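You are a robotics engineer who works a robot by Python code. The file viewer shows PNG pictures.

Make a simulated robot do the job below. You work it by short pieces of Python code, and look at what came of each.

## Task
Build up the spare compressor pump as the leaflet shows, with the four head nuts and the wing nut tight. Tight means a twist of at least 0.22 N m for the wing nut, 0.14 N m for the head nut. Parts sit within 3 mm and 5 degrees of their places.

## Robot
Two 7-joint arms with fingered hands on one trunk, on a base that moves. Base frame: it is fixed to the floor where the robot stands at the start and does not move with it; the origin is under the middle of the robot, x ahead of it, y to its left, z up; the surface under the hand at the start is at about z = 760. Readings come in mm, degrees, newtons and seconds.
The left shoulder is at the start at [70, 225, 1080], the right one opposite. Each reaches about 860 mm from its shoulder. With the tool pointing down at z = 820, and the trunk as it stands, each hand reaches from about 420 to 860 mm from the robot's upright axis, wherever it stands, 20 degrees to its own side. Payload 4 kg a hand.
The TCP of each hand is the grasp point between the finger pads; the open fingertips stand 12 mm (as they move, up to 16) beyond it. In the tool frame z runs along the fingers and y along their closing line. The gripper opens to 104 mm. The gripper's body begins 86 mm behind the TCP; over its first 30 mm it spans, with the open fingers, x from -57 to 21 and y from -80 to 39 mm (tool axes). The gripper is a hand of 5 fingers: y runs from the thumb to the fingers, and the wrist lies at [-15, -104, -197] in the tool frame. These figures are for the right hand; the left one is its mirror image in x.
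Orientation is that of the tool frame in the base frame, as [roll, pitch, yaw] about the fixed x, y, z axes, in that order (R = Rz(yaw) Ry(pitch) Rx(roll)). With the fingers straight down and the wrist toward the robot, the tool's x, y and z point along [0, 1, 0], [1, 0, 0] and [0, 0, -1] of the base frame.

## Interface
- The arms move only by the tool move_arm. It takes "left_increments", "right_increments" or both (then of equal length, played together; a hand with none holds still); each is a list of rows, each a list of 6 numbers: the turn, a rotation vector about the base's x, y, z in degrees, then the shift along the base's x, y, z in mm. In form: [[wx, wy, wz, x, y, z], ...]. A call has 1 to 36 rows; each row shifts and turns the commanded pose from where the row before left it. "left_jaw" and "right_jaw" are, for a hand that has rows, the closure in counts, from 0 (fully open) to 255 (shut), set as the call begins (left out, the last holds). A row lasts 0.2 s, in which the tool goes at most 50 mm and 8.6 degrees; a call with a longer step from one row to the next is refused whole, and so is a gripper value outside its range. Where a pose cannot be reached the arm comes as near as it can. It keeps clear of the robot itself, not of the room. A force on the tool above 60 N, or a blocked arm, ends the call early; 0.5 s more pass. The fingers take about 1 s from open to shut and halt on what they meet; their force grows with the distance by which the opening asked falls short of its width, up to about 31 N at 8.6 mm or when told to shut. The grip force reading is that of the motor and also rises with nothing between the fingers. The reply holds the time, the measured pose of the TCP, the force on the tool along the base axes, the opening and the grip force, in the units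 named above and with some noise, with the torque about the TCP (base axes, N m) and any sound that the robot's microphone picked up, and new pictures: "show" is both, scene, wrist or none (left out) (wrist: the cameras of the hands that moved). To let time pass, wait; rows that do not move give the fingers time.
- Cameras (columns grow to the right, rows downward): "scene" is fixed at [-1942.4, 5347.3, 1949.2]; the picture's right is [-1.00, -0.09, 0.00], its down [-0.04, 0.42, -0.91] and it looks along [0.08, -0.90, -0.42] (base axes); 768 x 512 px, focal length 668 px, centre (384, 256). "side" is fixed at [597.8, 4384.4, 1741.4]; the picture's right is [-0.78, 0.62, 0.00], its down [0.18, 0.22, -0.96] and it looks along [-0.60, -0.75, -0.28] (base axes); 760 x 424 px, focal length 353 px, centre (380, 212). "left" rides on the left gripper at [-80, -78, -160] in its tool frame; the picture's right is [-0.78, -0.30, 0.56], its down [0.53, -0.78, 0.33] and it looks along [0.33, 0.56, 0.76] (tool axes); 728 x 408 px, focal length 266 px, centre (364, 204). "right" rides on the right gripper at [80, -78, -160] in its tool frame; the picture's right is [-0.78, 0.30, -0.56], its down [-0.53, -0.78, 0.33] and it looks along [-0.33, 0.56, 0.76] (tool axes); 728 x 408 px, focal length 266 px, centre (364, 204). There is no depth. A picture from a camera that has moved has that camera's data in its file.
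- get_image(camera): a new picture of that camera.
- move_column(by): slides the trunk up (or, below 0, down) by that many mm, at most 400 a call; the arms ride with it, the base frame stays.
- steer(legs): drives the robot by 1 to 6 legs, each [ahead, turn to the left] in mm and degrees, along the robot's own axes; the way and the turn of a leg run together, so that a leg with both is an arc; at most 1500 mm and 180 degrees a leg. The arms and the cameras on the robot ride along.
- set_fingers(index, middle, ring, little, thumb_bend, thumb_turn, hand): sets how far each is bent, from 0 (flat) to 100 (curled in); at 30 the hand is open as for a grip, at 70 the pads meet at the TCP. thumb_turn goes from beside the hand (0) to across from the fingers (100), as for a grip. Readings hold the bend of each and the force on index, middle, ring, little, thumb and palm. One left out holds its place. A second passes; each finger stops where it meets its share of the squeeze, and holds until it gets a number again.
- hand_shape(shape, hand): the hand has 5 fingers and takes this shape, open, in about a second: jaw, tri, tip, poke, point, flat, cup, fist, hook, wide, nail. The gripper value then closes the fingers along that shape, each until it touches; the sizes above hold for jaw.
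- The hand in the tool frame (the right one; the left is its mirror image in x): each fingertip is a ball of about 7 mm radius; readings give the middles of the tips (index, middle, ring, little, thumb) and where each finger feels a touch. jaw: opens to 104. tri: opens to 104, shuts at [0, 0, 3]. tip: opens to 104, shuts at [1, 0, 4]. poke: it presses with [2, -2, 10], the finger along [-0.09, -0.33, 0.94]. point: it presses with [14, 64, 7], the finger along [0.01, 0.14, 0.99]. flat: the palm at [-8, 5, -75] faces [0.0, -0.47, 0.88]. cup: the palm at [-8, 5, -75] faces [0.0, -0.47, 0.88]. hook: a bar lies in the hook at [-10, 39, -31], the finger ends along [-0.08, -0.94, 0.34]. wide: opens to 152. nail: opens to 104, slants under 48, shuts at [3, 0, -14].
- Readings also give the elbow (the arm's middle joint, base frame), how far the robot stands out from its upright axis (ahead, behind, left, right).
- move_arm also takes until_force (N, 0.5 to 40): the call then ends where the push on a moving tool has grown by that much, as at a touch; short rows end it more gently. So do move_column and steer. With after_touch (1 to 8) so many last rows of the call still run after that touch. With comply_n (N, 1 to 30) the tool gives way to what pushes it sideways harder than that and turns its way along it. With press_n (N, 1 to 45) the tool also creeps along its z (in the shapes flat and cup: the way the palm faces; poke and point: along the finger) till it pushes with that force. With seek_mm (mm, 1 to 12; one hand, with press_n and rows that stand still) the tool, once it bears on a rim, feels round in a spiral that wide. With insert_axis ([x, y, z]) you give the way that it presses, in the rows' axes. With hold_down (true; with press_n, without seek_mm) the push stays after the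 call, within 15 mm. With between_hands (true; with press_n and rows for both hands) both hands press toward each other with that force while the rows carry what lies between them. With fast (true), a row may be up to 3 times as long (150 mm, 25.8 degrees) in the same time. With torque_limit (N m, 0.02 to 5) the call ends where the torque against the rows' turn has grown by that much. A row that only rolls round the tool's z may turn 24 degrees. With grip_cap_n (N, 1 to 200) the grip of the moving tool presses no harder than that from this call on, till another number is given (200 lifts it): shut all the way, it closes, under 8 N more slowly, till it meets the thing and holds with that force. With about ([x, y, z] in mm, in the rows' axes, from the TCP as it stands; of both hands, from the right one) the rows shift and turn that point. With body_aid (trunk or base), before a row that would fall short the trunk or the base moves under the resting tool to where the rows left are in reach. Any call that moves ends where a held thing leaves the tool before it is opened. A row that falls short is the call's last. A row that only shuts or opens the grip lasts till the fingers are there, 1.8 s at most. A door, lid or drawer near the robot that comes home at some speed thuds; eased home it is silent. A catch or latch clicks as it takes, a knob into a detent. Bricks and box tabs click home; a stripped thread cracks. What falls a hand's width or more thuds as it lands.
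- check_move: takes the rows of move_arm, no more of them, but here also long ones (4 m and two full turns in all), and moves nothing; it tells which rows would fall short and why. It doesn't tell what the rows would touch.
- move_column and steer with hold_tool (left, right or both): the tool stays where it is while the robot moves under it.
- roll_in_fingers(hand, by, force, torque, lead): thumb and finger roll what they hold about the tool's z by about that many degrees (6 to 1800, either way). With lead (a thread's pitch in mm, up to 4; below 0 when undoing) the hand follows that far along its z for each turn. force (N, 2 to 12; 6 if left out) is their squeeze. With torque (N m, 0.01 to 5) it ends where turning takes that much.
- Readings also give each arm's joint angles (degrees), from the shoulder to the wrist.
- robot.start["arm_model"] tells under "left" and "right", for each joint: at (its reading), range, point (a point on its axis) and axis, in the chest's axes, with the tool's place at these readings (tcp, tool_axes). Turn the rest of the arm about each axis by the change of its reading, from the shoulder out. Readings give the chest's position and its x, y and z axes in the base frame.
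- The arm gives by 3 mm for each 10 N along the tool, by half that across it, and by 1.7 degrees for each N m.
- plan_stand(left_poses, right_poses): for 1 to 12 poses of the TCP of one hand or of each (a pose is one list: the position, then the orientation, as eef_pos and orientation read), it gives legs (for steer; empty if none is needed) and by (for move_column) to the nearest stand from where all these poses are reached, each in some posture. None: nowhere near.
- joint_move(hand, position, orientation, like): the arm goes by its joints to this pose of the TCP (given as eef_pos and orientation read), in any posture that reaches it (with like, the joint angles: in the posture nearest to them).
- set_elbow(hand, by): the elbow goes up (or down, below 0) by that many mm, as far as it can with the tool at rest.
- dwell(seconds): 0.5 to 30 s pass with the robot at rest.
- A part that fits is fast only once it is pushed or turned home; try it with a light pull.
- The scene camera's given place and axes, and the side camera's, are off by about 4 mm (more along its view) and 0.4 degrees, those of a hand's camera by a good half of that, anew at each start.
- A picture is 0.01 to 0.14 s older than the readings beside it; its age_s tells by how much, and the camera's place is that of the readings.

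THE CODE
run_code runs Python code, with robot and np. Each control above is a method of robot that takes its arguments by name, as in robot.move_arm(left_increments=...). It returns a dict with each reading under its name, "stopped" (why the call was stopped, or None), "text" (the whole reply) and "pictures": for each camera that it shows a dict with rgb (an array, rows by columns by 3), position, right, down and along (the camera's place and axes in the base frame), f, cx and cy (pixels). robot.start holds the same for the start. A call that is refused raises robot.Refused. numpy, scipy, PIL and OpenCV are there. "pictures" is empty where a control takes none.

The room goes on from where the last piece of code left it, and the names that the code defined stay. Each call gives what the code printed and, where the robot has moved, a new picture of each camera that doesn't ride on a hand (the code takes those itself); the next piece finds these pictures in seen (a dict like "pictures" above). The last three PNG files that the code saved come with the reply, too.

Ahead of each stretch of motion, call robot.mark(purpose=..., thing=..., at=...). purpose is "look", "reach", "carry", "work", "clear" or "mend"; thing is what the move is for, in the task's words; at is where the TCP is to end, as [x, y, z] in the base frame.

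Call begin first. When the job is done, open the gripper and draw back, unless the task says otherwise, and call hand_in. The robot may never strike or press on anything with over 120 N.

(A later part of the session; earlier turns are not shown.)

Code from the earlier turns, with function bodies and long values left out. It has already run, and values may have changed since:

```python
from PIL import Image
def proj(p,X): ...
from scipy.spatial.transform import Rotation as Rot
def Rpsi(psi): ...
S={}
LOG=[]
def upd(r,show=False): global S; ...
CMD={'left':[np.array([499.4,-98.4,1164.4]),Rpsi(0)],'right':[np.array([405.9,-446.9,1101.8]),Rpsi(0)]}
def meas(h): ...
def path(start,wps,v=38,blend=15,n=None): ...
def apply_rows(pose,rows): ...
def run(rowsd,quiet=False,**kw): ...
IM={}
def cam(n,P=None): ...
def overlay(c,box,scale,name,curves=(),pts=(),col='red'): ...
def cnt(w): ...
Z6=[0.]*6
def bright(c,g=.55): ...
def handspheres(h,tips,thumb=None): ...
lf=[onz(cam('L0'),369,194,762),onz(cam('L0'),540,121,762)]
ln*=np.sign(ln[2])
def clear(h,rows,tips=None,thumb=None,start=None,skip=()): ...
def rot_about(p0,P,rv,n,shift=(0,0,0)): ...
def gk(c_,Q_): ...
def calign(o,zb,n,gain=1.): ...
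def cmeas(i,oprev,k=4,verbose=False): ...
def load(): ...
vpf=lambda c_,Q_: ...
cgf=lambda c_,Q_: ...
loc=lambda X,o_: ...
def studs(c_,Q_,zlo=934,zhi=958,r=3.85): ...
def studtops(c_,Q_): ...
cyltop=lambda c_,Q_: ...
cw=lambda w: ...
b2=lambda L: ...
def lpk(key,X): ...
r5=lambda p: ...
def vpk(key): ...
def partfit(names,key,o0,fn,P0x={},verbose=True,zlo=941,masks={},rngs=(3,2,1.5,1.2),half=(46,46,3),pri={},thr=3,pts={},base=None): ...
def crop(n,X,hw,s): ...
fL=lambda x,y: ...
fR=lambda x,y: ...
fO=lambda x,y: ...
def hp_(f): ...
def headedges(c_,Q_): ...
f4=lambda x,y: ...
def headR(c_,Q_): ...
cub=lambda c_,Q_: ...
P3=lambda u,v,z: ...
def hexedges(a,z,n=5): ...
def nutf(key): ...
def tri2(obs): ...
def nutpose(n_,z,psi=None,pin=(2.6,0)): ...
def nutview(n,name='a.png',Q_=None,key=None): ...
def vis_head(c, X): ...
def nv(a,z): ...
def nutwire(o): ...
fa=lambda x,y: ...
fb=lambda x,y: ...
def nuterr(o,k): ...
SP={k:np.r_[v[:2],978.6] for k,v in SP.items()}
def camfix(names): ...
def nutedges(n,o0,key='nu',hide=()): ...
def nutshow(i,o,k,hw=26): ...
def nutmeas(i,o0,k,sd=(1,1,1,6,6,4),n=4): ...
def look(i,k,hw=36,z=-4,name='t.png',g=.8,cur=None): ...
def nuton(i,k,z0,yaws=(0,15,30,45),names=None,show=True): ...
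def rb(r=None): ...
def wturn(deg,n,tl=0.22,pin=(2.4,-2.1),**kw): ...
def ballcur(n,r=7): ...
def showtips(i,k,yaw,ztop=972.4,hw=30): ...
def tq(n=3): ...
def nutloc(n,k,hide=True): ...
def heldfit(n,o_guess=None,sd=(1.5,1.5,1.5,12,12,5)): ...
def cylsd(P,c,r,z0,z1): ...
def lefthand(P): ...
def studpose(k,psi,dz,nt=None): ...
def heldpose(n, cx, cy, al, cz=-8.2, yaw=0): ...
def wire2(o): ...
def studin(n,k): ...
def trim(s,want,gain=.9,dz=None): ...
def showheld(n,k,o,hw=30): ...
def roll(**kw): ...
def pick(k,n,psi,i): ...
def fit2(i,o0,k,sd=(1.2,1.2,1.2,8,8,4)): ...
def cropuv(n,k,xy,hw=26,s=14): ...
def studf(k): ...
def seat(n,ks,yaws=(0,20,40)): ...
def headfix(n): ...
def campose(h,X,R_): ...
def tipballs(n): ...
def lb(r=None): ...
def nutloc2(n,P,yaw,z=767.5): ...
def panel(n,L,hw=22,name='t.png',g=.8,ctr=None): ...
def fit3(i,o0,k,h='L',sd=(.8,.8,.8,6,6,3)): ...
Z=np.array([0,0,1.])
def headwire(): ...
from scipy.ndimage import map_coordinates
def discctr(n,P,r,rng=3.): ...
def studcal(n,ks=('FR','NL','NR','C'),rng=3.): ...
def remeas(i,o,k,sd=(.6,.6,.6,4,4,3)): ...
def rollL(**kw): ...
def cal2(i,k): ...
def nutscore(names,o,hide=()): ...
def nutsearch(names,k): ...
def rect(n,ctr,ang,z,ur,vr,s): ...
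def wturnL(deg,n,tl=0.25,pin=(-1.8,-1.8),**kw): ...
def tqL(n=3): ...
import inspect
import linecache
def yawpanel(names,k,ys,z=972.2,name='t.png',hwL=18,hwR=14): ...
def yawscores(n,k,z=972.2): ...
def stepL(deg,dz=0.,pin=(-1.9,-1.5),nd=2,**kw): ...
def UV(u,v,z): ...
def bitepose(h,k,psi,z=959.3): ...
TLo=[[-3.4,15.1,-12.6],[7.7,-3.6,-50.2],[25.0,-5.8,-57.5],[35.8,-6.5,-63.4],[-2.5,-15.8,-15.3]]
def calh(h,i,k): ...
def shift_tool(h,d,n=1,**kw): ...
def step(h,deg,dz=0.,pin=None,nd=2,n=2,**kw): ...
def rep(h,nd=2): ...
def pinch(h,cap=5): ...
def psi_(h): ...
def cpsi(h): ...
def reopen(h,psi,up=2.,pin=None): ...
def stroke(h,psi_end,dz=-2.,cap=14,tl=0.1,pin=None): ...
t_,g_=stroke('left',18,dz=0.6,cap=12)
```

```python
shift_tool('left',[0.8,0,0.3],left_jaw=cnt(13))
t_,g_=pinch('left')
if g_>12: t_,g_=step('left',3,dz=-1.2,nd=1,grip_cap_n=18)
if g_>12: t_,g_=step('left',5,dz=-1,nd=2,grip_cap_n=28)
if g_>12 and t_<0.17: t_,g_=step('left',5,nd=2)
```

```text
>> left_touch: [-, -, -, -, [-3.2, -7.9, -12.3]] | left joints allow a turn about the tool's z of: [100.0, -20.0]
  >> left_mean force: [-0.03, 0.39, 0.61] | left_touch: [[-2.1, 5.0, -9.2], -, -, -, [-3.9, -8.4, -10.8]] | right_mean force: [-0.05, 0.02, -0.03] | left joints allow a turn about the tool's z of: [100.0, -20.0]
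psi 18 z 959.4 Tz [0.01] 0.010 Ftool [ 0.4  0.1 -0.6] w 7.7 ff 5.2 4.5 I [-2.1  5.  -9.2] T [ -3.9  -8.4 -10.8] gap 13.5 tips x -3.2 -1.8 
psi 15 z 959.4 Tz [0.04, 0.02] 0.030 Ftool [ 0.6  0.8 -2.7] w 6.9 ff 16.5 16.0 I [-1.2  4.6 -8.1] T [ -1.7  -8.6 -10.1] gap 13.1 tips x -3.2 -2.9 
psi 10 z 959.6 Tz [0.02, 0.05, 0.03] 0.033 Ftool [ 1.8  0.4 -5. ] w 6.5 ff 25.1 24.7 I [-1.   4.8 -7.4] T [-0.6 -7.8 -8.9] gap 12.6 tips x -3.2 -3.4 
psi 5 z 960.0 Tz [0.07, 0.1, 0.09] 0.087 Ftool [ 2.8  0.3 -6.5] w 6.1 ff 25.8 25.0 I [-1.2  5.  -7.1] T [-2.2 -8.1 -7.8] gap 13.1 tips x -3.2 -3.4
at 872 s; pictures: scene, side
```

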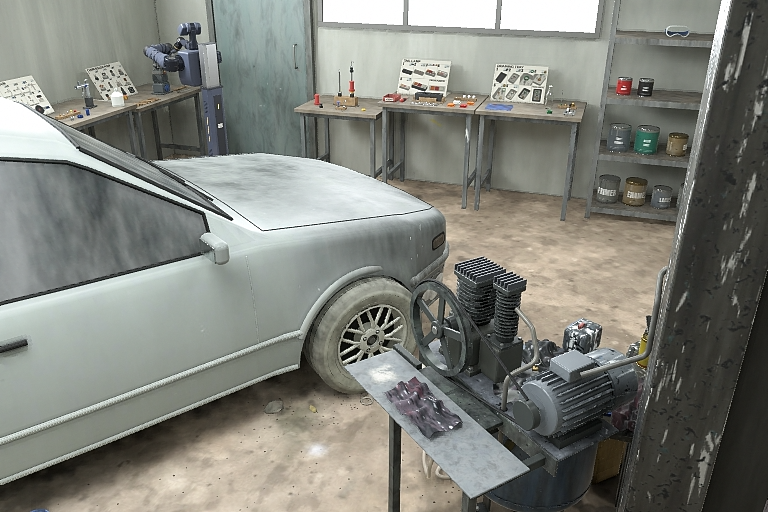

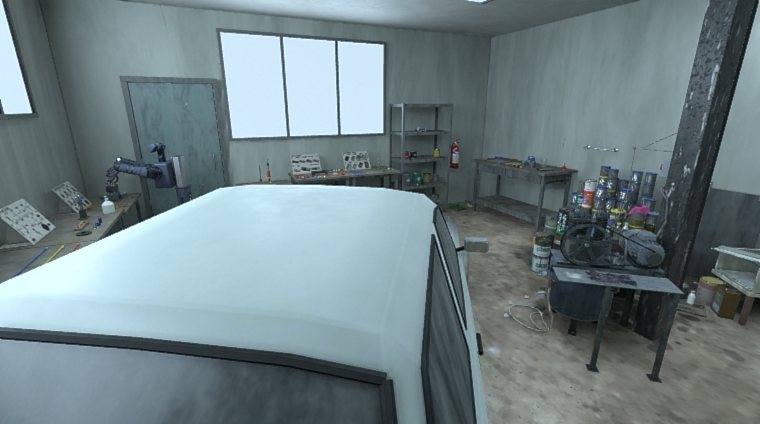

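```python
for k in range(4):
    t_,g_=step('left',4,nd=2,grip_cap_n=31,dz=-.3)
    if t_>0.18 or g_<11.8: break
```

```text
psi 2 z 960.0 Tz [0.14, 0.14, 0.13] 0.137 Ftool [ 3.  -1.  -6.2] w 5.8 ff 27.5 28.2 I [-3.1  5.2 -6.8] T [-1.9 -7.5 -7.7] gap 12.8 tips x -3.6 -3.4 
psi -2 z 958.5 Tz [0.2, 0.18, 0.17] 0.183 Ftool [ 2.   0.1 -6.5] w 5.7 ff 29.3 29.1 I [-3.7  5.5 -6.8] T [-1.9 -7.9 -8.8] gap 13.5 tips x -3.6 -3.0
at 875 s; pictures: scene, side
```

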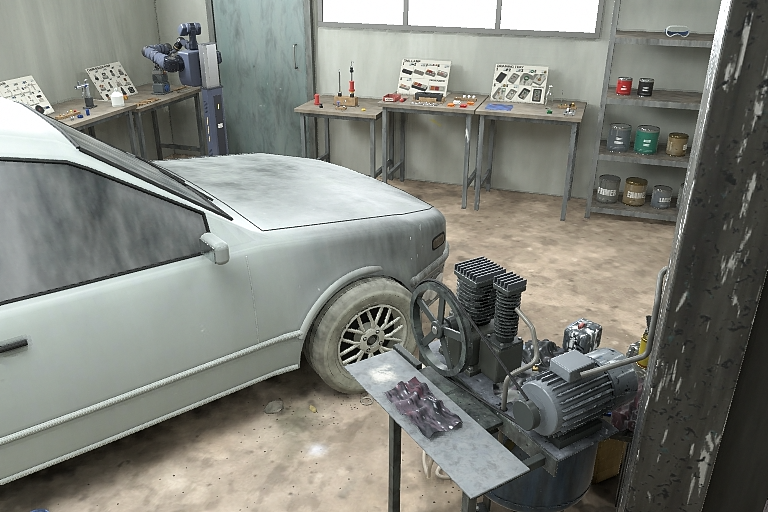

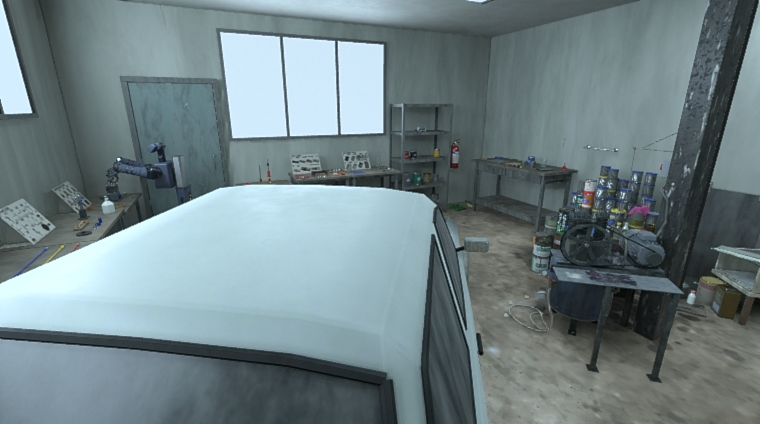

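```python
t_,g_=step('left',3,nd=3,dz=-.3)
s=calh('left',138,'NL');yawpanel(['L138'],'NL',(14,6,-2),z=971.6)
```

```text
psi -5 z 958.5 Tz [0.16, 0.14, 0.15, 0.14] 0.148 Ftool [ 2.6 -0.7 -6.1] w 5.6 ff 29.3 29.5 I [-3.6  5.1 -7. ] T [-1.8 -8.  -9.1] gap 13.2 tips x -3.6 -0.9 
[ 0.   0.  -0.  -0.1 -0.   0.1] L138 stud top in tool [ -4.6  -1.9 -19.7] cam corr [-0.1 -1.  -0.3  0.   0.   0. ]
at 877 s; pictures: scene, side, t.png
```

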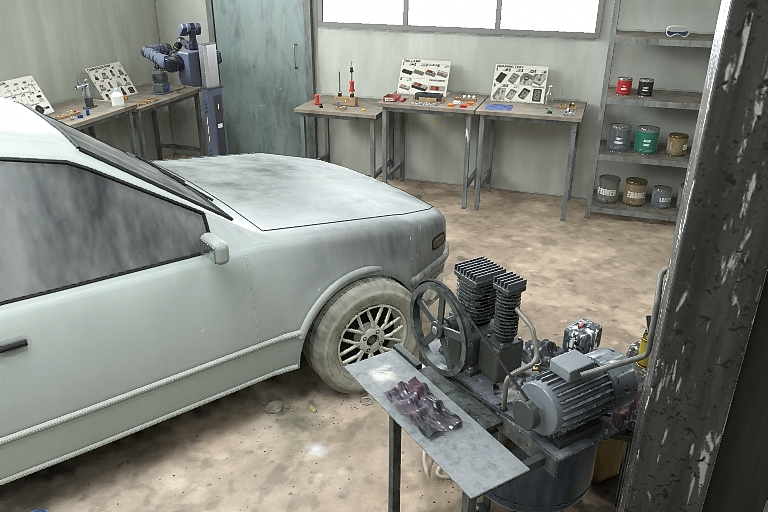

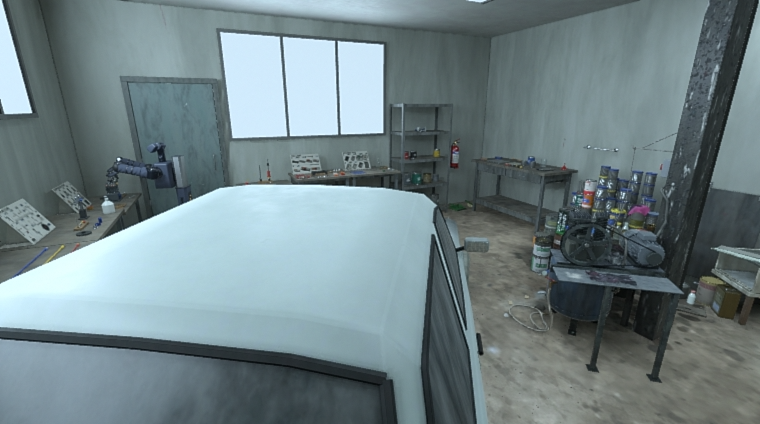

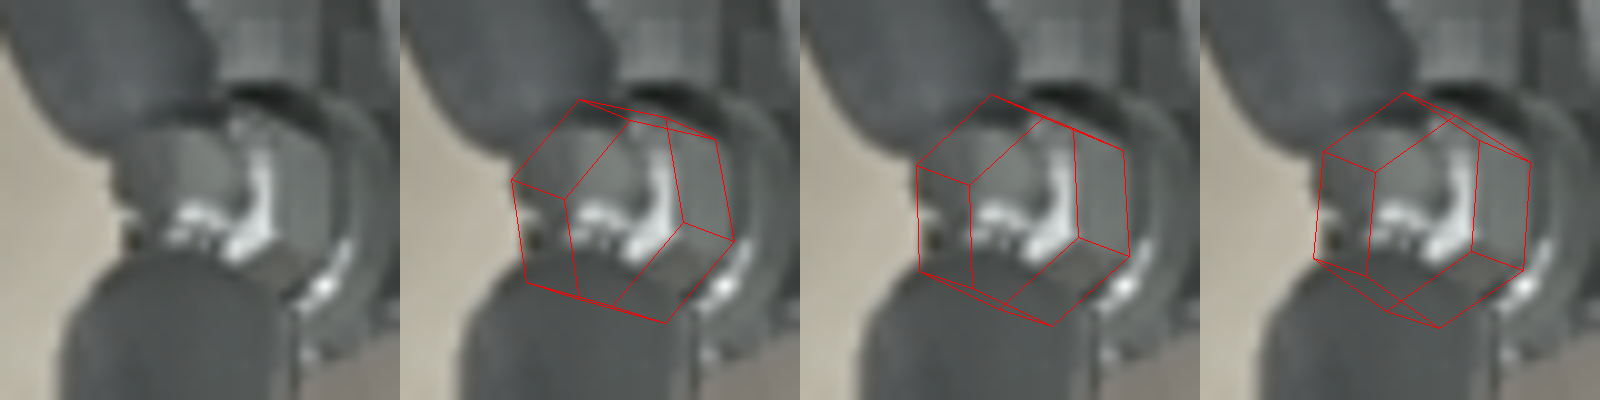

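```python
p,R_=CMD['left'];P=p+R_@[-4.6,-1.7,0];sh=R_@[-2.0,0,0.3]
run({'left':rot_about(p,P,[0,0,-1.5],2,shift=sh)},quiet=True);t_,g_=rep('left',3)
if t_<0.19 and g_>12: t_,g_=step('left',2,nd=3)
```

```text
>> left_touch: [[-4.6, 5.3, -7.3], -, -, -, [-2.1, -8.0, -9.2]] | left joints allow a turn about the tool's z of: [70.0, -40.0]
psi -7 z 960.4 Tz [0.15, 0.14, 0.19, 0.12] 0.150 Ftool [ 7.2 -2.2 -6.3] w 5.5 ff 28.3 30.4 I [-4.6  4.9 -7.1] T [-2.  -8.4 -8.9] gap 13.6 tips x -3.6 -0.9 
psi -9 z 960.3 Tz [0.18, 0.13, 0.12, 0.13] 0.140 Ftool [ 7.2 -2.  -6.2] w 5.5 ff 28.4 30.6 I [-4.9  5.1 -6.7] T [-1.7 -7.9 -9. ] gap 13.4 tips x -4.7 -0.9
at 882 s; pictures: scene, side
```

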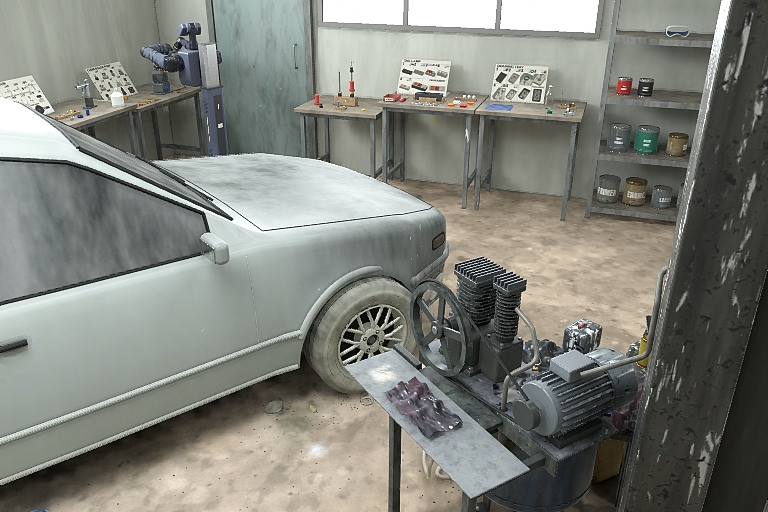

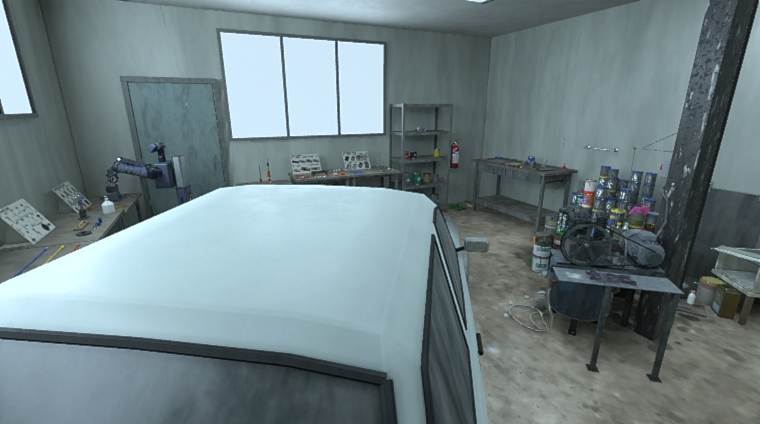

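```python
s=calh('left',139,'NL')
def nutfit(names,k,z0=971.5,y0=None):
    best=None
    for y in (range(0,60,6) if y0 is None else [y0-5,y0,y0+5]):
        from scipy.optimize import minimize
        f=lambda x:-nutscore(names,np.r_[SP[k][:2]+x[:2],x[2],0,0,x[3]*10])+.3*((x[:2]**2).sum()/.25+(x[2]-z0)**2/.5)
        r=minimize(f,[0,0,z0,y/10],method='Nelder-Mead',options=dict(initial_simplex=np.array([0,0,z0,y/10])+np.r_[np.zeros((1,4)),np.eye(4)*.35],xatol=.02,fatol=.01))
        if best is None or r.fun<best.fun: best=r
    print(names,k,np.round(best.x[:3],1),'yaw %.1f'%(best.x[3]*10),'score %.1f'%-best.fun);return best.x
for n,y in(('L137',16),('L138',5),('L139',3)): nutfit([n],'NL',y0=y)
W_=Image.new('RGB',(1500,1000))
for j,n in enumerate(('L137','L138','L139')):
    for a_,z in enumerate((971.5,966)):
        W_.paste(rect(n,SP['NL'][:2],0,z,(-12,12),(-12,12),20).point(lambda v:255*(v/255)**.7),(500*j,500*a_))
W_.save('t.png')
```

```text
[-0.  -0.2 -0.1 -0.   0.1  0.5] L139 stud top in tool [ -4.5  -1.7 -19. ] cam corr [-0.5 -0.2 -0.8 -0.   0.   0. ]
['L137'] NL [  0.6  -0.4 972.1] yaw 14.4 score 16.6
['L138'] NL [ -0.1  -0.2 971.5] yaw 6.5 score 18.1
['L139'] NL [  0.2  -0.1 971.7] yaw 3.5 score 18.8
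at 882 s; pictures: t.png
```

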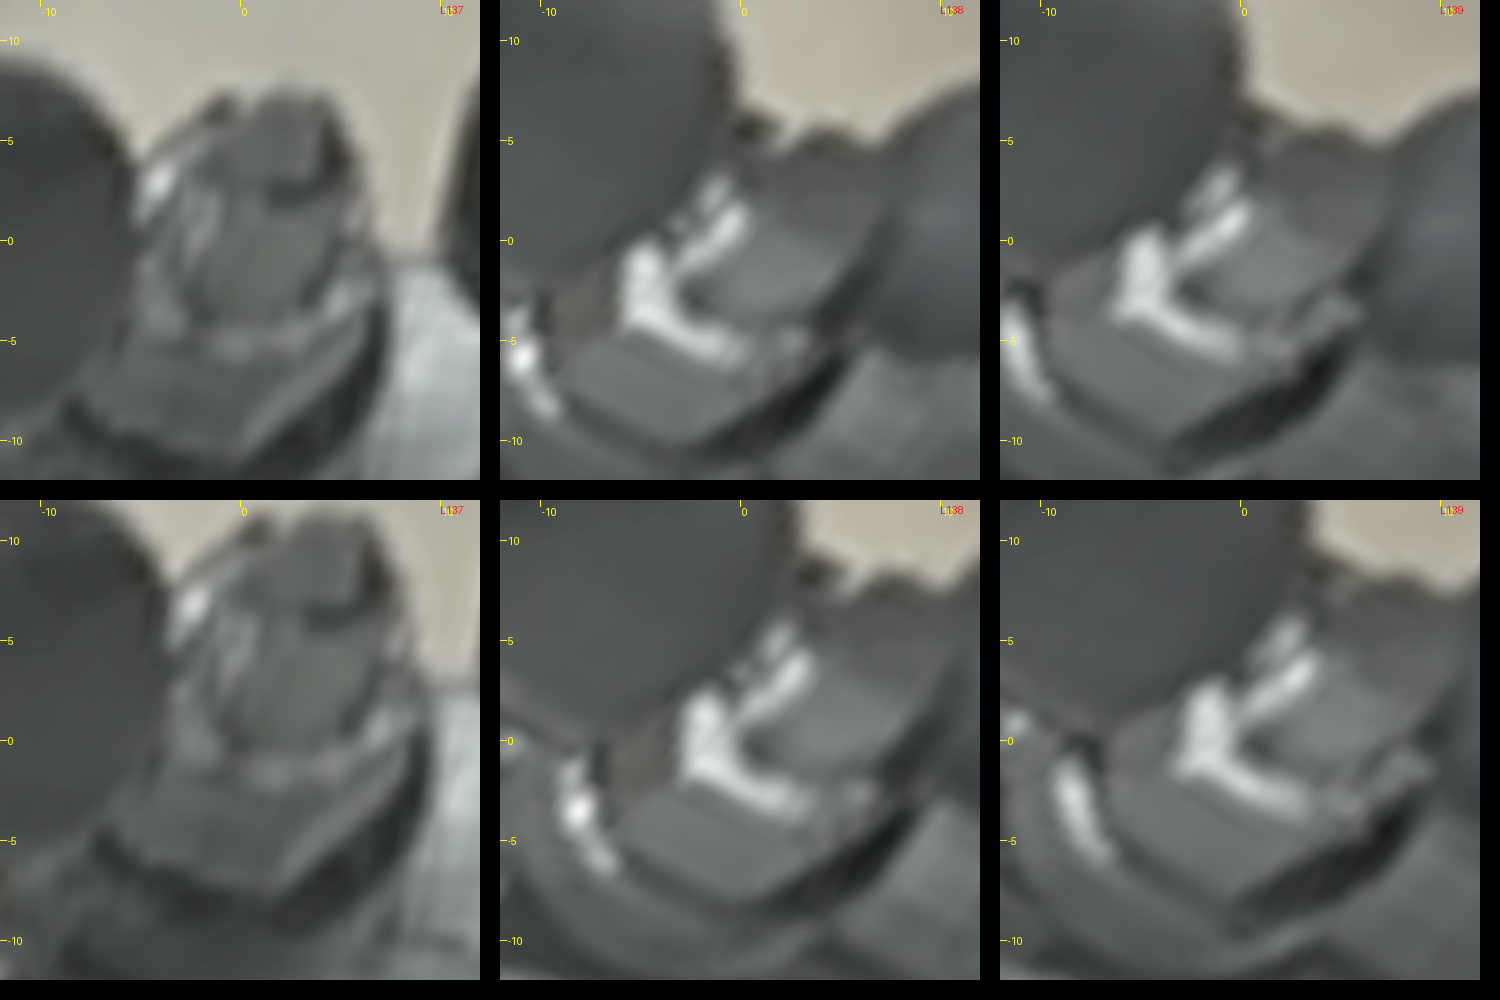

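```python
reopen('left',3,up=2.6);rep('left',0);s=calh('left',140,'NL');nutfit(['L140'],'NL',y0=3)
yawpanel(['L140'],'NL',(9,3,-3),z=971.6)
```

```text
psi 3 z 959.3 Tz [-0.02] -0.020 Ftool [-0.6  0.1  1.1] w 15.0 ff 0.1 0.0 I [0. 0. 0.] T [0. 0. 0.] gap 0.0 tips x -3.0 -1.7 
[-0.3  0.1 -0.   0.2  0.7 -0.6] L140 stud top in tool [ -1.2  -1.8 -19.5] cam corr [ 0.1 -0.6 -0.6 -0.  -0.  -0.1]
['L140'] NL [  0.6  -0.2 971.8] yaw 9.8 score 18.8
at 883 s; pictures: scene, side, t.png
```

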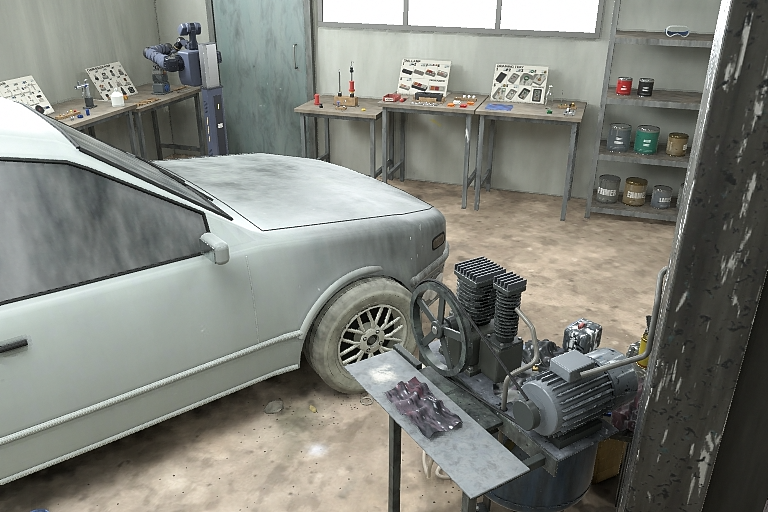

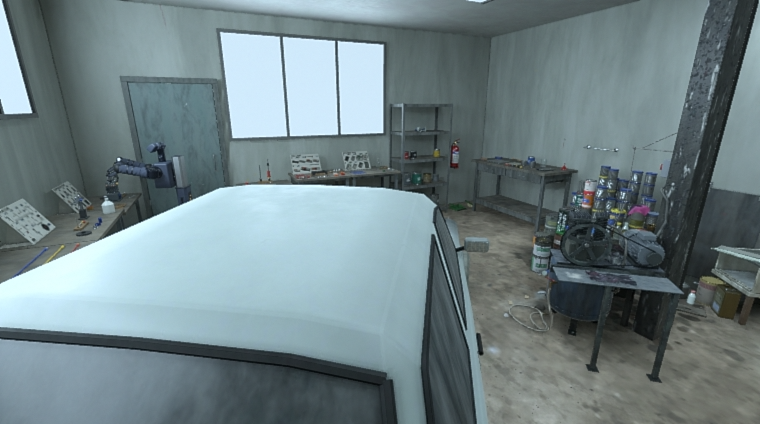

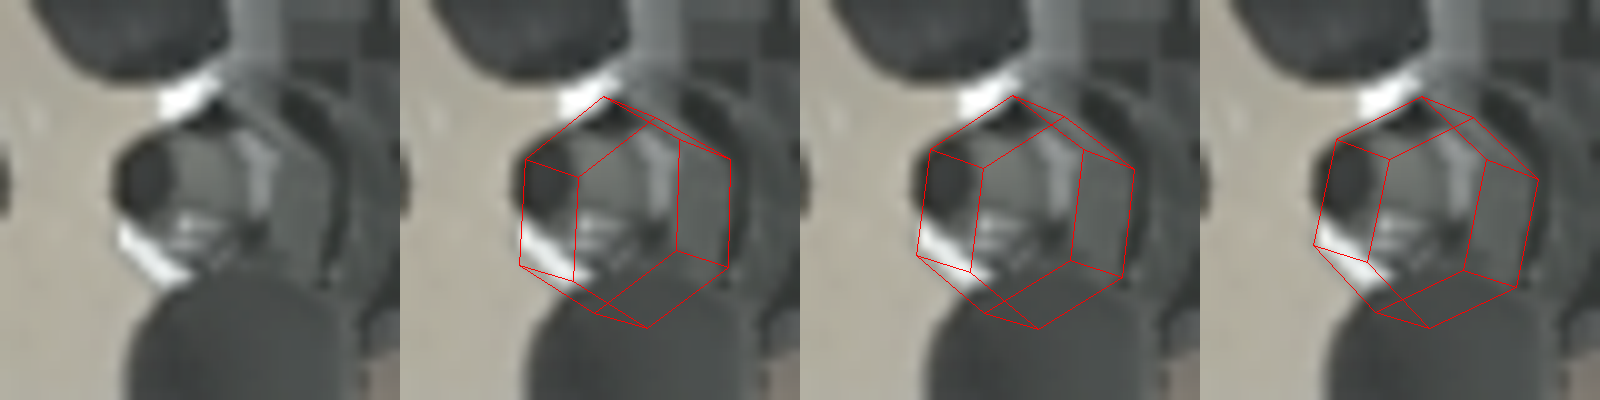

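```python
shift_tool('left',[0.7,0,0],left_jaw=cnt(12))
t_,g_=pinch('left')
if g_>12: t_,g_=step('left',0.5,dz=-1.2,nd=0,grip_cap_n=18)
if g_>12: t_,g_=step('left',2,dz=-1,nd=1,grip_cap_n=200)
for k in range(3):
    if g_<12 or t_>0.21: break
    t_,g_=step('left',3,nd=3)
```

```text
>> left_touch: [-, -, -, -, [-3.1, -6.2, -12.0]] | left joints allow a turn about the tool's z of: [80.0, -30.0]
  >> left_mean force: [0.36, -0.41, 0.63] | left_touch: [[-1.0, 5.9, -9.4], -, -, -, [-2.2, -8.0, -10.6]] | right_mean force: [-0.05, -0.18, 0.12] | left joints allow a turn about the tool's z of: [80.0, -30.0]
psi 3 z 959.7 Tz [0.01] 0.010 Ftool [-0.4  0.3 -0.6] w 8.9 ff 4.6 4.0 I [-1.   5.9 -9.4] T [ -2.2  -8.  -10.6] gap 14.0 tips x -3.3 -3.1 
psi 2 z 959.6 Tz [0.01] 0.010 Ftool [ 0.5  0.6 -3.6] w 8.4 ff 15.3 15.1 I [-1.4  6.  -8. ] T [-0.9 -7.5 -8.3] gap 13.5 tips x -3.3 -3.1 
psi 1 z 959.9 Tz [0.03, 0.06] 0.045 Ftool [ 0.5 -0.  -4.5] w 7.4 ff 26.8 27.1 I [-0.9  6.2 -8. ] T [-0.8 -6.8 -8.5] gap 12.9 tips x -2.8 -3.1 
psi -2 z 959.9 Tz [0.06, 0.03, 0.02, 0.05] 0.040 Ftool [ 3.  -1.9 -6.1] w 7.3 ff 26.5 27.9 I [-1.2  5.9 -8. ] T [-1.  -7.1 -8.3] gap 13.0 tips x -2.8 -4.7 
psi -5 z 959.3 Tz [0.04, 0.09, 0.08, 0.08] 0.073 Ftool [ 1.8 -0.3 -4.2] w 6.9 ff 26.9 26.8 I [-0.6  5.6 -8.1] T [-0.9 -7.3 -8.1] gap 13.0 tips x -2.8 -4.7 
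psi -8 z 959.3 Tz [0.13, 0.13, 0.12, 0.11] 0.122 Ftool [ 2.6 -2.6 -3.9] w 6.8 ff 26.0 27.4 I [-1.7  6.4 -8.1] T [-2.  -7.  -8.1] gap 13.4 tips x -2.8 -4.7
at 895 s; pictures: scene, side
```

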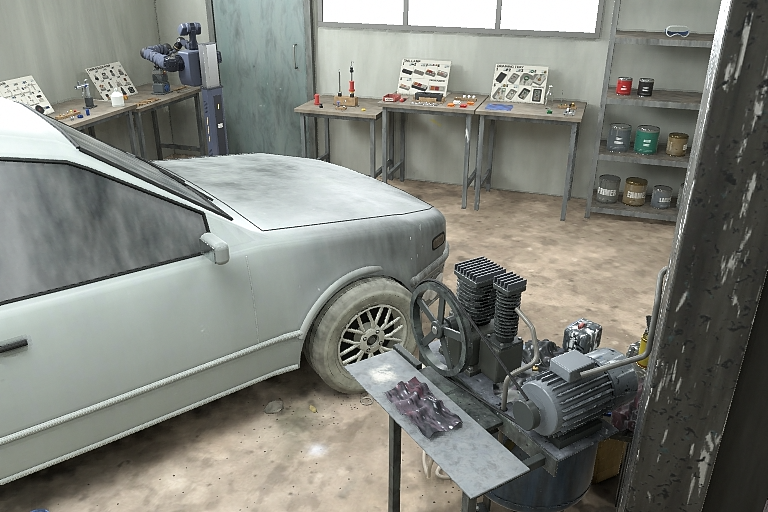

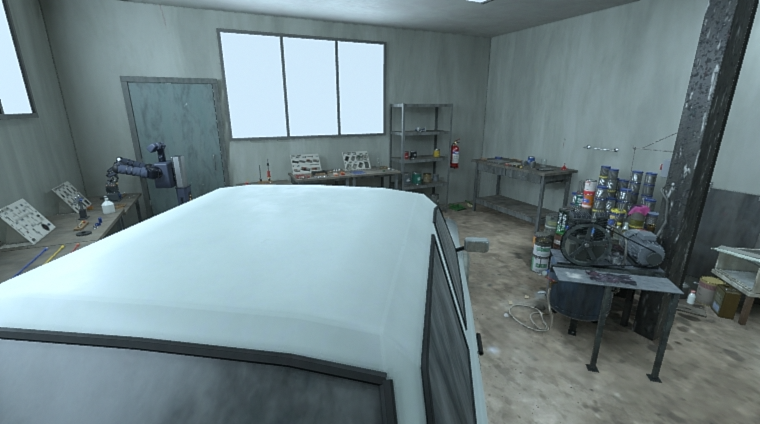

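```python
for k in range(3):
    t_,g_=step('left',3,nd=3)
    if g_<12 or t_>0.2: break
s=calh('left',141,'NL');nutfit(['L141'],'NL',y0=0)
yawpanel(['L141'],'NL',(5,0,-5),z=971.6)
```

```text
psi -11 z 959.2 Tz [0.2, 0.19, 0.17, 0.19] 0.188 Ftool [ 2.3 -2.6 -3.7] w 6.9 ff 26.6 28.8 I [-5.2  6.2 -8.2] T [-2.  -7.1 -8.6] gap 13.7 tips x -2.8 -2.1 
psi -14 z 962.5 Tz [0.03, 0.01, 0.04, 0.02] 0.025 Ftool [ 6.8 -1.4 -9.9] w 2.1 ff 24.3 26.6 I [-6.8  2.2 -8.4] T [-5.6 -5.  -9. ] gap 7.3 tips x -3.5 0.5 
[ 0.1  0.1 -0.  -0.2 -0.   0.3] L141 stud top in tool [ -6.3  -1.8 -16.5] cam corr [-0.3 -1.1 -0.6  0.   0.   0.1]
['L141'] NL [  0.2   0.2 971.7] yaw 0.6 score 19.2
at 899 s; pictures: scene, side, t.png
```

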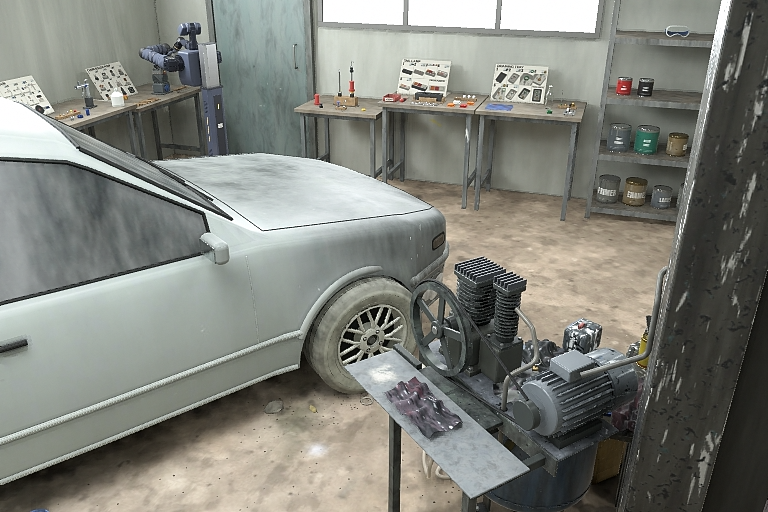

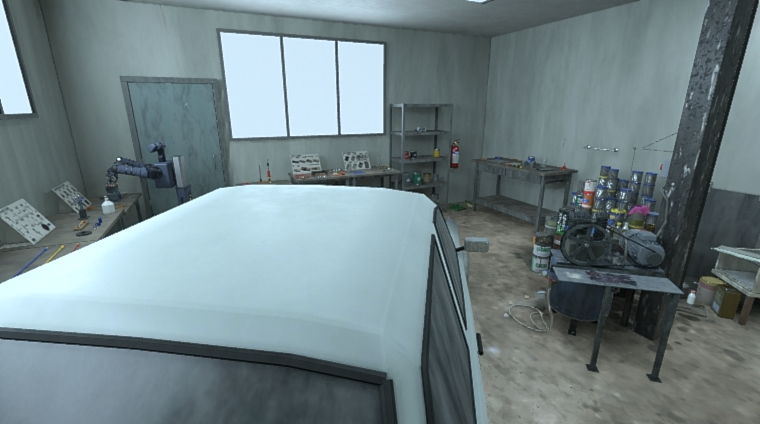

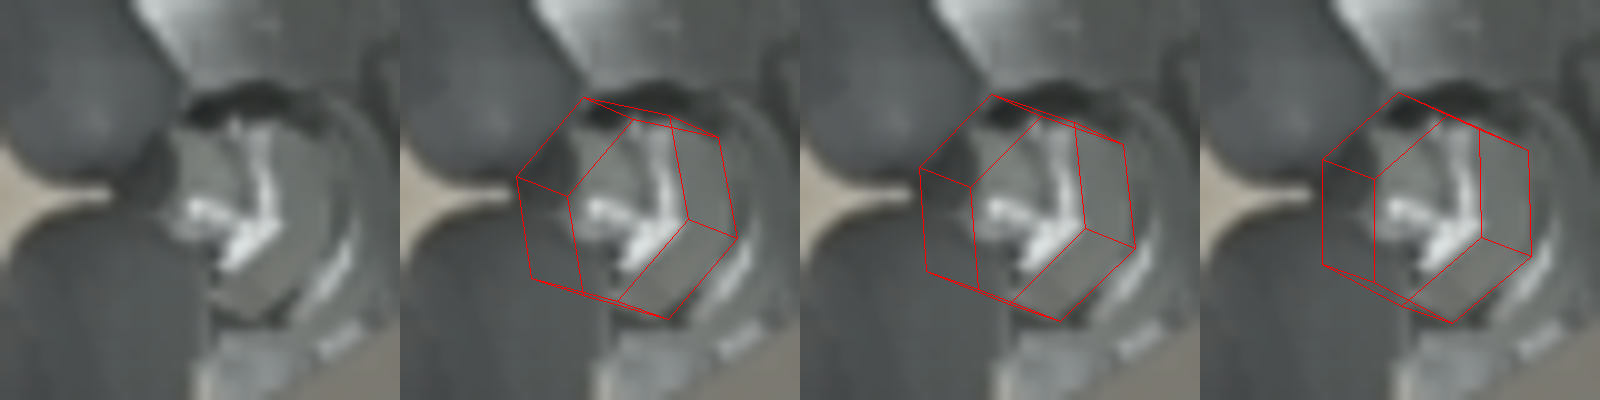

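```python
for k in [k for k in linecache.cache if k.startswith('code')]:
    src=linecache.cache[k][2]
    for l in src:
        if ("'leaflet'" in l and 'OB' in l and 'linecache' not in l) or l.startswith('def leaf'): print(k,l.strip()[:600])
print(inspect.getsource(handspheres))
for l in LOG:
    if l['left_shape']=='tri': t=l
print(t['left_grip_width'],t['left_fingertips'])
seenw={}
for l in LOG:
    for h in('left','right'):
        if l[h+'_shape'] in('tri','jaw'): seenw[(h,l[h+'_shape'],round(l[h+'_grip_width']/10)*10)]=l[h+'_fingertips']
for k in sorted(seenw): print(k,seenw[k])
c=cam('L131');overlay(bright(c,.9),(310,90,410,180),10,'a.png')
c=cam('R125');overlay(bright(c,.9),(100,100,200,180),10,'b.png')
```

```text
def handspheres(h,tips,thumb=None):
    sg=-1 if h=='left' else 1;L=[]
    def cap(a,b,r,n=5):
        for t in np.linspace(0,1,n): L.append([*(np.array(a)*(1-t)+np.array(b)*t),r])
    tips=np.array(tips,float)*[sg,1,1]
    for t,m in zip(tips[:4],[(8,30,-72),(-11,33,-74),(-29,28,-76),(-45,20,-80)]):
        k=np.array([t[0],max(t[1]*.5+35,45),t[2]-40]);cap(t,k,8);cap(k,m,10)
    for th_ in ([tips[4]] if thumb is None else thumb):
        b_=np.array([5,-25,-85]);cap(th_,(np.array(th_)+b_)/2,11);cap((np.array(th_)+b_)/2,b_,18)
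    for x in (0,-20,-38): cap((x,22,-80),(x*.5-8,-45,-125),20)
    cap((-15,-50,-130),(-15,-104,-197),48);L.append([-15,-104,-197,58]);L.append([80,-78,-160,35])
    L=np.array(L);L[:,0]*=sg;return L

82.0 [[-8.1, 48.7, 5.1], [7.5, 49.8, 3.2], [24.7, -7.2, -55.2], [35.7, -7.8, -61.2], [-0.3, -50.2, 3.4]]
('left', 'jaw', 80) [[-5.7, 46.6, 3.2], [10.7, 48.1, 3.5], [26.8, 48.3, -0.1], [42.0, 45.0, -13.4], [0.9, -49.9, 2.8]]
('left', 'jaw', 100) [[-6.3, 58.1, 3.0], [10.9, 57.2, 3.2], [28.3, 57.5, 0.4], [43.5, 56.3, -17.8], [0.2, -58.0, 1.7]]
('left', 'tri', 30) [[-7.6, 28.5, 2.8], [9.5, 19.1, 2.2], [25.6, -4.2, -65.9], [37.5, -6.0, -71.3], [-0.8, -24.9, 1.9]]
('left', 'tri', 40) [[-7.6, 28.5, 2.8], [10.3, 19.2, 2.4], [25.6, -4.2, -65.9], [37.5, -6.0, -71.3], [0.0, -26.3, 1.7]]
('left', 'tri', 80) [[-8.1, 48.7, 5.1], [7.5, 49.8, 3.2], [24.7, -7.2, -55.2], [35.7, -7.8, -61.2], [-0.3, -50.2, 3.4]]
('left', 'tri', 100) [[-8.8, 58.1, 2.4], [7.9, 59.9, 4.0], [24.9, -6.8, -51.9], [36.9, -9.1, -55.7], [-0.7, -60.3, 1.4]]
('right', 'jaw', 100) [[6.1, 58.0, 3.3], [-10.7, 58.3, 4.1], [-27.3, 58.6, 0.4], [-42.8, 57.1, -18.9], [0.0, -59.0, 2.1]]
at 899 s; pictures: a.png, b.png
```

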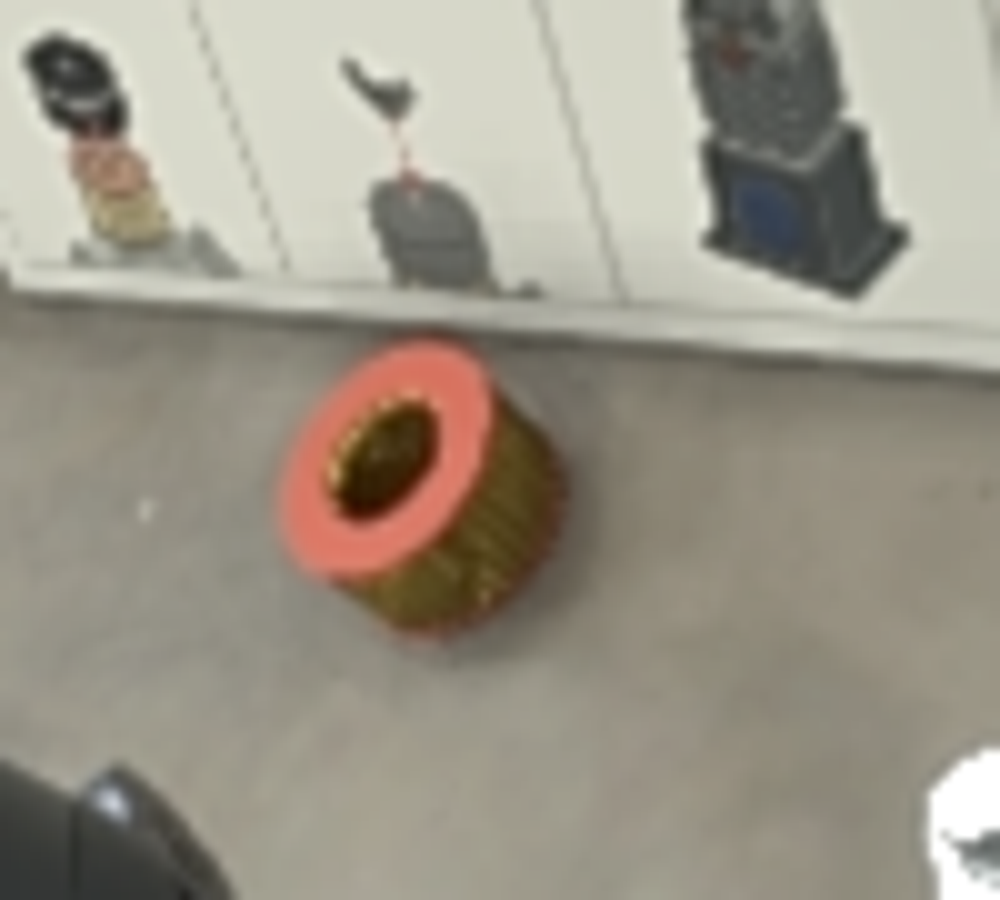

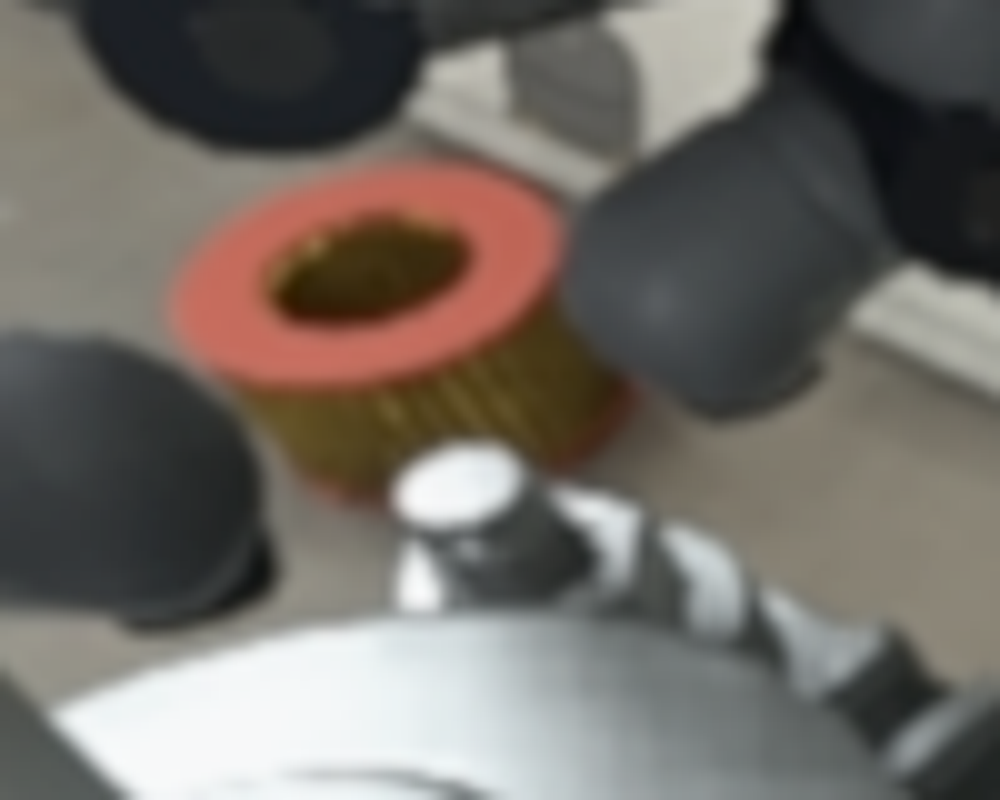

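```python
def redmask(n):
    a=cam(n)['rgb'].astype(float);return (a[...,0]-a[...,1])/(a.sum(2)+30)
def ringfit(names,x0,score,radii,zfree=True):
    from scipy.optimize import minimize
    G={n:score(n) for n in names};C={n:cam(n) for n in names};t=np.linspace(0,2*np.pi,72,endpoint=False);E=np.c_[np.cos(t),np.sin(t),0*t]
    def f(x):
        s=0
        for n in names:
            for r_,sg in zip(x[3:],radii):
                P=x[:3]+E*r_;U=proj(C[n],P);N_=proj(C[n],P+E*.2)-U;T_=np.roll(U,-1,0)-np.roll(U,1,0);M=np.c_[-T_[:,1],T_[:,0]];M/=np.linalg.norm(M,axis=1)[:,None];M*=np.sign((M*N_).sum(1))[:,None]
                g=lambda V:map_coordinates(G[n],[V[:,1]-.5,V[:,0]-.5],order=1,mode='nearest')
                s+=sg*(g(U-M*.8)-g(U+M*.8)).mean()
        return -s
    r=minimize(f,x0,method='Nelder-Mead',options=dict(initial_simplex=np.array(x0)+np.r_[np.zeros((1,len(x0))),np.eye(len(x0))*1.5],xatol=.02,fatol=1e-5,maxiter=2000));print(names,np.round(r.x,1),round(-r.fun,3));return r.x
vis=[n for n in IM if n not in('L124',) and (lambda c,P:(P-c['position'])@c['along']>0 and 20<proj(c,P)[0]<700 and 15<proj(c,P)[1]<390 and redmask(n)[int(proj(c,P+[17,0,0])[1]),int(proj(c,P+[17,0,0])[0])]>.12 and redmask(n)[int(proj(c,P+[-17,0,0])[1]),int(proj(c,P+[-17,0,0])[0])]>.12)(cam(n),np.array([760.2,-125.4,787.3]))]
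print([(n,int(np.linalg.norm(cam(n)['position']-[760,-125,787]))) for n in vis])
```

```text
[('L0', 639), ('R0', 679), ('L2', 429), ('L18', 354), ('R19', 251), ('R20', 241), ('R21', 242), ('L23', 293), ('R23', 318), ('L24', 293), ('R24', 318), ('L25', 293), ('R25', 317), ('L26', 215), ('R26', 268), ('L27', 217), ('R27', 262), ('L28', 228), ('R28', 270), ('L29', 284), ('R29', 330), ('L30', 243), ('R30', 300), ('L31', 254), ('R31', 307), ('L32', 253), ('R32', 309), ('L33', 253), ('R33', 309), ('R34', 504), ('R35', 566), ('R36', 656), ('R37', 644), ('R38', 642), ('R39', 639), ('R40', 585), ('R41', 566), ('L42', 452), ('L43', 392), ('R43', 679), ('L44', 368), ('R45', 677), ('R49', 678), ('R52', 677), ('R53', 677), ('R54', 680), ('R55', 678), ('L56', 267), ('R56', 678), ('L57', 205), ('L58', 246), ('R59', 677), ('L113', 330), ('R113', 573), ('L114', 321), ('L115', 329), ('L116', 536), ('L117', 533), ('L118', 530), ('L119', 524), ('L120', 525), ('R120', 574), ('L121', 523), ('R121', 574), ('R122', 574), ('R123', 574), ('R124', 575), ('L125', 525), ('R125', 573), ('L126', 524), ('L127', 524), ('L128', 530), ('R128', 574), ('R129', 574), ('R130', 573), ('L131', 558), ('L132', 549), ('L134', 547), ('L135', 548)]
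at 899 s; pictures: none, as the robot has not moved
```

```python
FX=ringfit(['L26','L28','R20','R26','L57','L56','L30','L114','L115'],[760.2,-125.4,787.3,23,12.5],redmask,(1,-1))
FX2=ringfit(['L57','L56','L114','L131','R128'],[760.2,-125.4,787.3,23,12.5],redmask,(1,-1))
print(lf,ln)
def graspF(psi,tilt=0,z=779.):
    R_=Rpsi(psi);d=np.array([np.cos(np.radians(-13.8)),np.sin(np.radians(-13.8)),0]);R_=Rot.from_rotvec(np.cross(d,Z)*tilt,degrees=True).as_matrix()@R_
    return [np.array([FX[0],FX[1],z]),R_]
T60=[[-7.8,38,4],[8,38,3],[25,-6,-60],[36,-7,-66],[-.3,-38,3]]
for psi in(-110,-90,-70,-50,-30,-14,10,30):
    for tilt in(0,15,25):
        g=graspF(psi,tilt);print(psi,tilt,np.round(g[1][:,2],2),end=' ');clear('left',[Z6],tips=T60,start=g,skip=('filter','lefthand'))
```

```text
['L26', 'L28', 'R20', 'R26', 'L57', 'L56', 'L30', 'L114', 'L115'] [ 758.6 -125.5  787.1   27.    14.2] 1.22
['L57', 'L56', 'L114', 'L131', 'R128'] [ 759.6 -125.4  786.7   27.3    8.6] 0.65
[array([846.9,  42.2, 762. ]), array([ 746.1, -368.6,  762. ])] [-0.8  0.2  0.5]
-110 0 [ 0.  0. -1.] left {'table': (4, 0, [0, -38, 3]), 'leaflet': (32, 0, [0, -38, 3])}
-110 15 [ 0.2 -0.1 -1. ] left {'table': (3, 0, [-8, 38, 4]), 'leaflet': (32, 0, [0, -38, 3])}
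-110 25 [ 0.4 -0.1 -0.9] left {'table': (1, 0, [-8, 38, 4]), 'leaflet': (32, 0, [0, -38, 3])}
-90 0 [ 0.  0. -1.] left {'table': (4, 0, [0, -38, 3]), 'leaflet': (24, 0, [8, 38, 3])}
-90 15 [ 0.2 -0.1 -1. ] left {'table': (1, 0, [0, -38, 3]), 'leaflet': (26, 0, [8, 38, 3])}
-90 25 [ 0.4 -0.1 -0.9] left {'table': (0, 0, [0, -38, 3]), 'leaflet': (28, 0, [8, 38, 3])}
-70 0 [ 0.  0. -1.] left {'table': (4, 0, [0, -38, 3]), 'leaflet': (15, 0, [8, 38, 3])}
-70 15 [ 0.2 -0.1 -1. ] left {'table': (-2, 0, [0, -38, 3]), 'leaflet': (18, 0, [8, 38, 3])}
-70 25 [ 0.4 -0.1 -0.9] left {'table': (-5, 0, [0, -38, 3]), 'rack': (68, 0, [-80, -78, -160]), 'leaflet': (22, 0, [8, 38, 3])}
-50 0 [ 0.  0. -1.] left {'table': (4, 0, [0, -38, 3]), 'leaflet': (8, 0, [8, 38, 3])}
-50 15 [ 0.2 -0.1 -1. ] left {'table': (-4, 0, [0, -38, 3]), 'leaflet': (13, 0, [8, 38, 3])}
-50 25 [ 0.4 -0.1 -0.9] left {'table': (-9, 0, [0, -38, 3]), 'rack': (67, 0, [-80, -78, -160]), 'leaflet': (17, 0, [8, 38, 3])}
-30 0 [ 0.  0. -1.] left {'table': (4, 0, [0, -38, 3]), 'leaflet': (5, 0, [8, 38, 3])}
-30 15 [ 0.2 -0.1 -1. ] left {'table': (-6, 0, [0, -38, 3]), 'leaflet': (11, 0, [8, 38, 3])}
-30 25 [ 0.4 -0.1 -0.9] left {'table': (-12, 0, [0, -38, 3]), 'leaflet': (15, 0, [8, 38, 3])}
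-14 0 [ 0.  0. -1.] left {'table': (4, 0, [0, -38, 3]), 'leaflet': (5, 0, [-8, 38, 4])}
-14 15 [ 0.2 -0.1 -1. ] left {'table': (-6, 0, [0, -38, 3]), 'leaflet': (10, 0, [-8, 38, 4])}
-14 25 [ 0.4 -0.1 -0.9] left {'table': (-12, 0, [0, -38, 3]), 'leaflet': (15, 0, [-8, 38, 4])}
10 0 [ 0.  0. -1.] left {'table': (4, 0, [0, -38, 3]), 'leaflet': (5, 0, [-8, 38, 4])}
10 15 [ 0.2 -0.1 -1. ] left {'table': (-5, 0, [0, -38, 3]), 'leaflet': (10, 0, [-8, 38, 4])}
10 25 [ 0.4 -0.1 -0.9] left {'table': (-11, 0, [0, -38, 3]), 'leaflet': (15, 0, [-8, 38, 4])}
30 0 [ 0.  0. -1.] left {'table': (4, 0, [0, -38, 3]), 'leaflet': (10, 0, [-8, 38, 4])}
30 15 [ 0.2 -0.1 -1. ] left {'table': (-3, 0, [0, -38, 3]), 'leaflet': (14, 0, [-8, 38, 4])}
30 25 [ 0.4 -0.1 -0.9] left {'table': (-8, 0, [0, -38, 3]), 'leaflet': (18, 0, [-8, 38, 4])}
at 899 s; pictures: none, as the robot has not moved
```

```python
p0,R0=CMD['left'];print(np.round(p0,1))
rl=[[0,0,0,0,0,3.],[0,0,0,0,0,5.],[0,0,0,0,0,10.]];st=apply_rows(CMD['left'],rl)
gF=graspF(-65);HOVF=[gF[0]+[-8,0,85],gF[1]]
wl=[(p0+[-2,4,38],R0),(p0+[15,70,45],Rpsi(-22)),(np.array([690,-175,940.]),Rpsi(-52)),(HOVF[0],HOVF[1])]
rl=rl+path(st,wl,v=40,blend=20)
bFR=bitepose('right','FR',24,z=976)
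wr=[(bFR[0]+[-8,-45,14],Rpsi(21)),(bFR[0]+[0,-2,10],bFR[1]),(bFR[0],bFR[1])]
rr=path(CMD['right'],wr,v=24,blend=8);rr=[Z6]*(len(rl)-len(rr))+rr;print(len(rl),len(path(CMD['right'],wr,v=24,blend=8)))
clear('left',rl[3:],tips=TLo,start=st,skip=('lefthand',));clear('right',rr,tips=[[2.8,15.3,-12.6]]+S['right_fingertips'][1:4]+[[2.4,-16,-15]],skip=('lefthand',))
t=robot.check_move(left_increments=rl,right_increments=rr)['text'];print(t)
```

```text
[ 521.8 -368.1  955.7]
15 10
left {'studs': (10, 0, [-2, -16, -15]), 'cyl': (53, 0, [-2, -16, -15]), 'head': (5, 0, [-3, 15, -13]), 'cstud': (23, 0, [-6, 38, -62]), 'disc': (6, 0, [-3, 15, -13])}
right {'studs': (6, 14, [2, -16, -15]), 'cyl': (50, 14, [2, -16, -15]), 'head': (7, 14, [2, -16, -15]), 'cstud': (24, 14, [4, -20, -50]), 'disc': (8, 14, [2, -16, -15])}
left hand would fall short: row 13, 14, 15 (row 13: joint 7 at its end (1 is at the shoulder); short by 12.0 mm and 1.0 degrees; another posture of the arm reaches the last pose; with body_aid the robot looks for a place from which the rows are in reach)
left fingertips at the last pose, as now bent (base frame): [[751.0, -132.0, 880.0], [759.0, -119.0, 924.0], [773.0, -110.0, 930.0], [784.0, -103.0, 935.0], [748.0, -116.0, 881.0]]
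right fingertips at the last pose, as now bent (base frame): [[593.0, -439.0, 988.0], [574.0, -459.0, 1023.0], [577.0, -475.0, 1031.0], [581.0, -486.0, 1037.0], [552.0, -457.0, 990.0]]
at 899 s; pictures: scene, side
```

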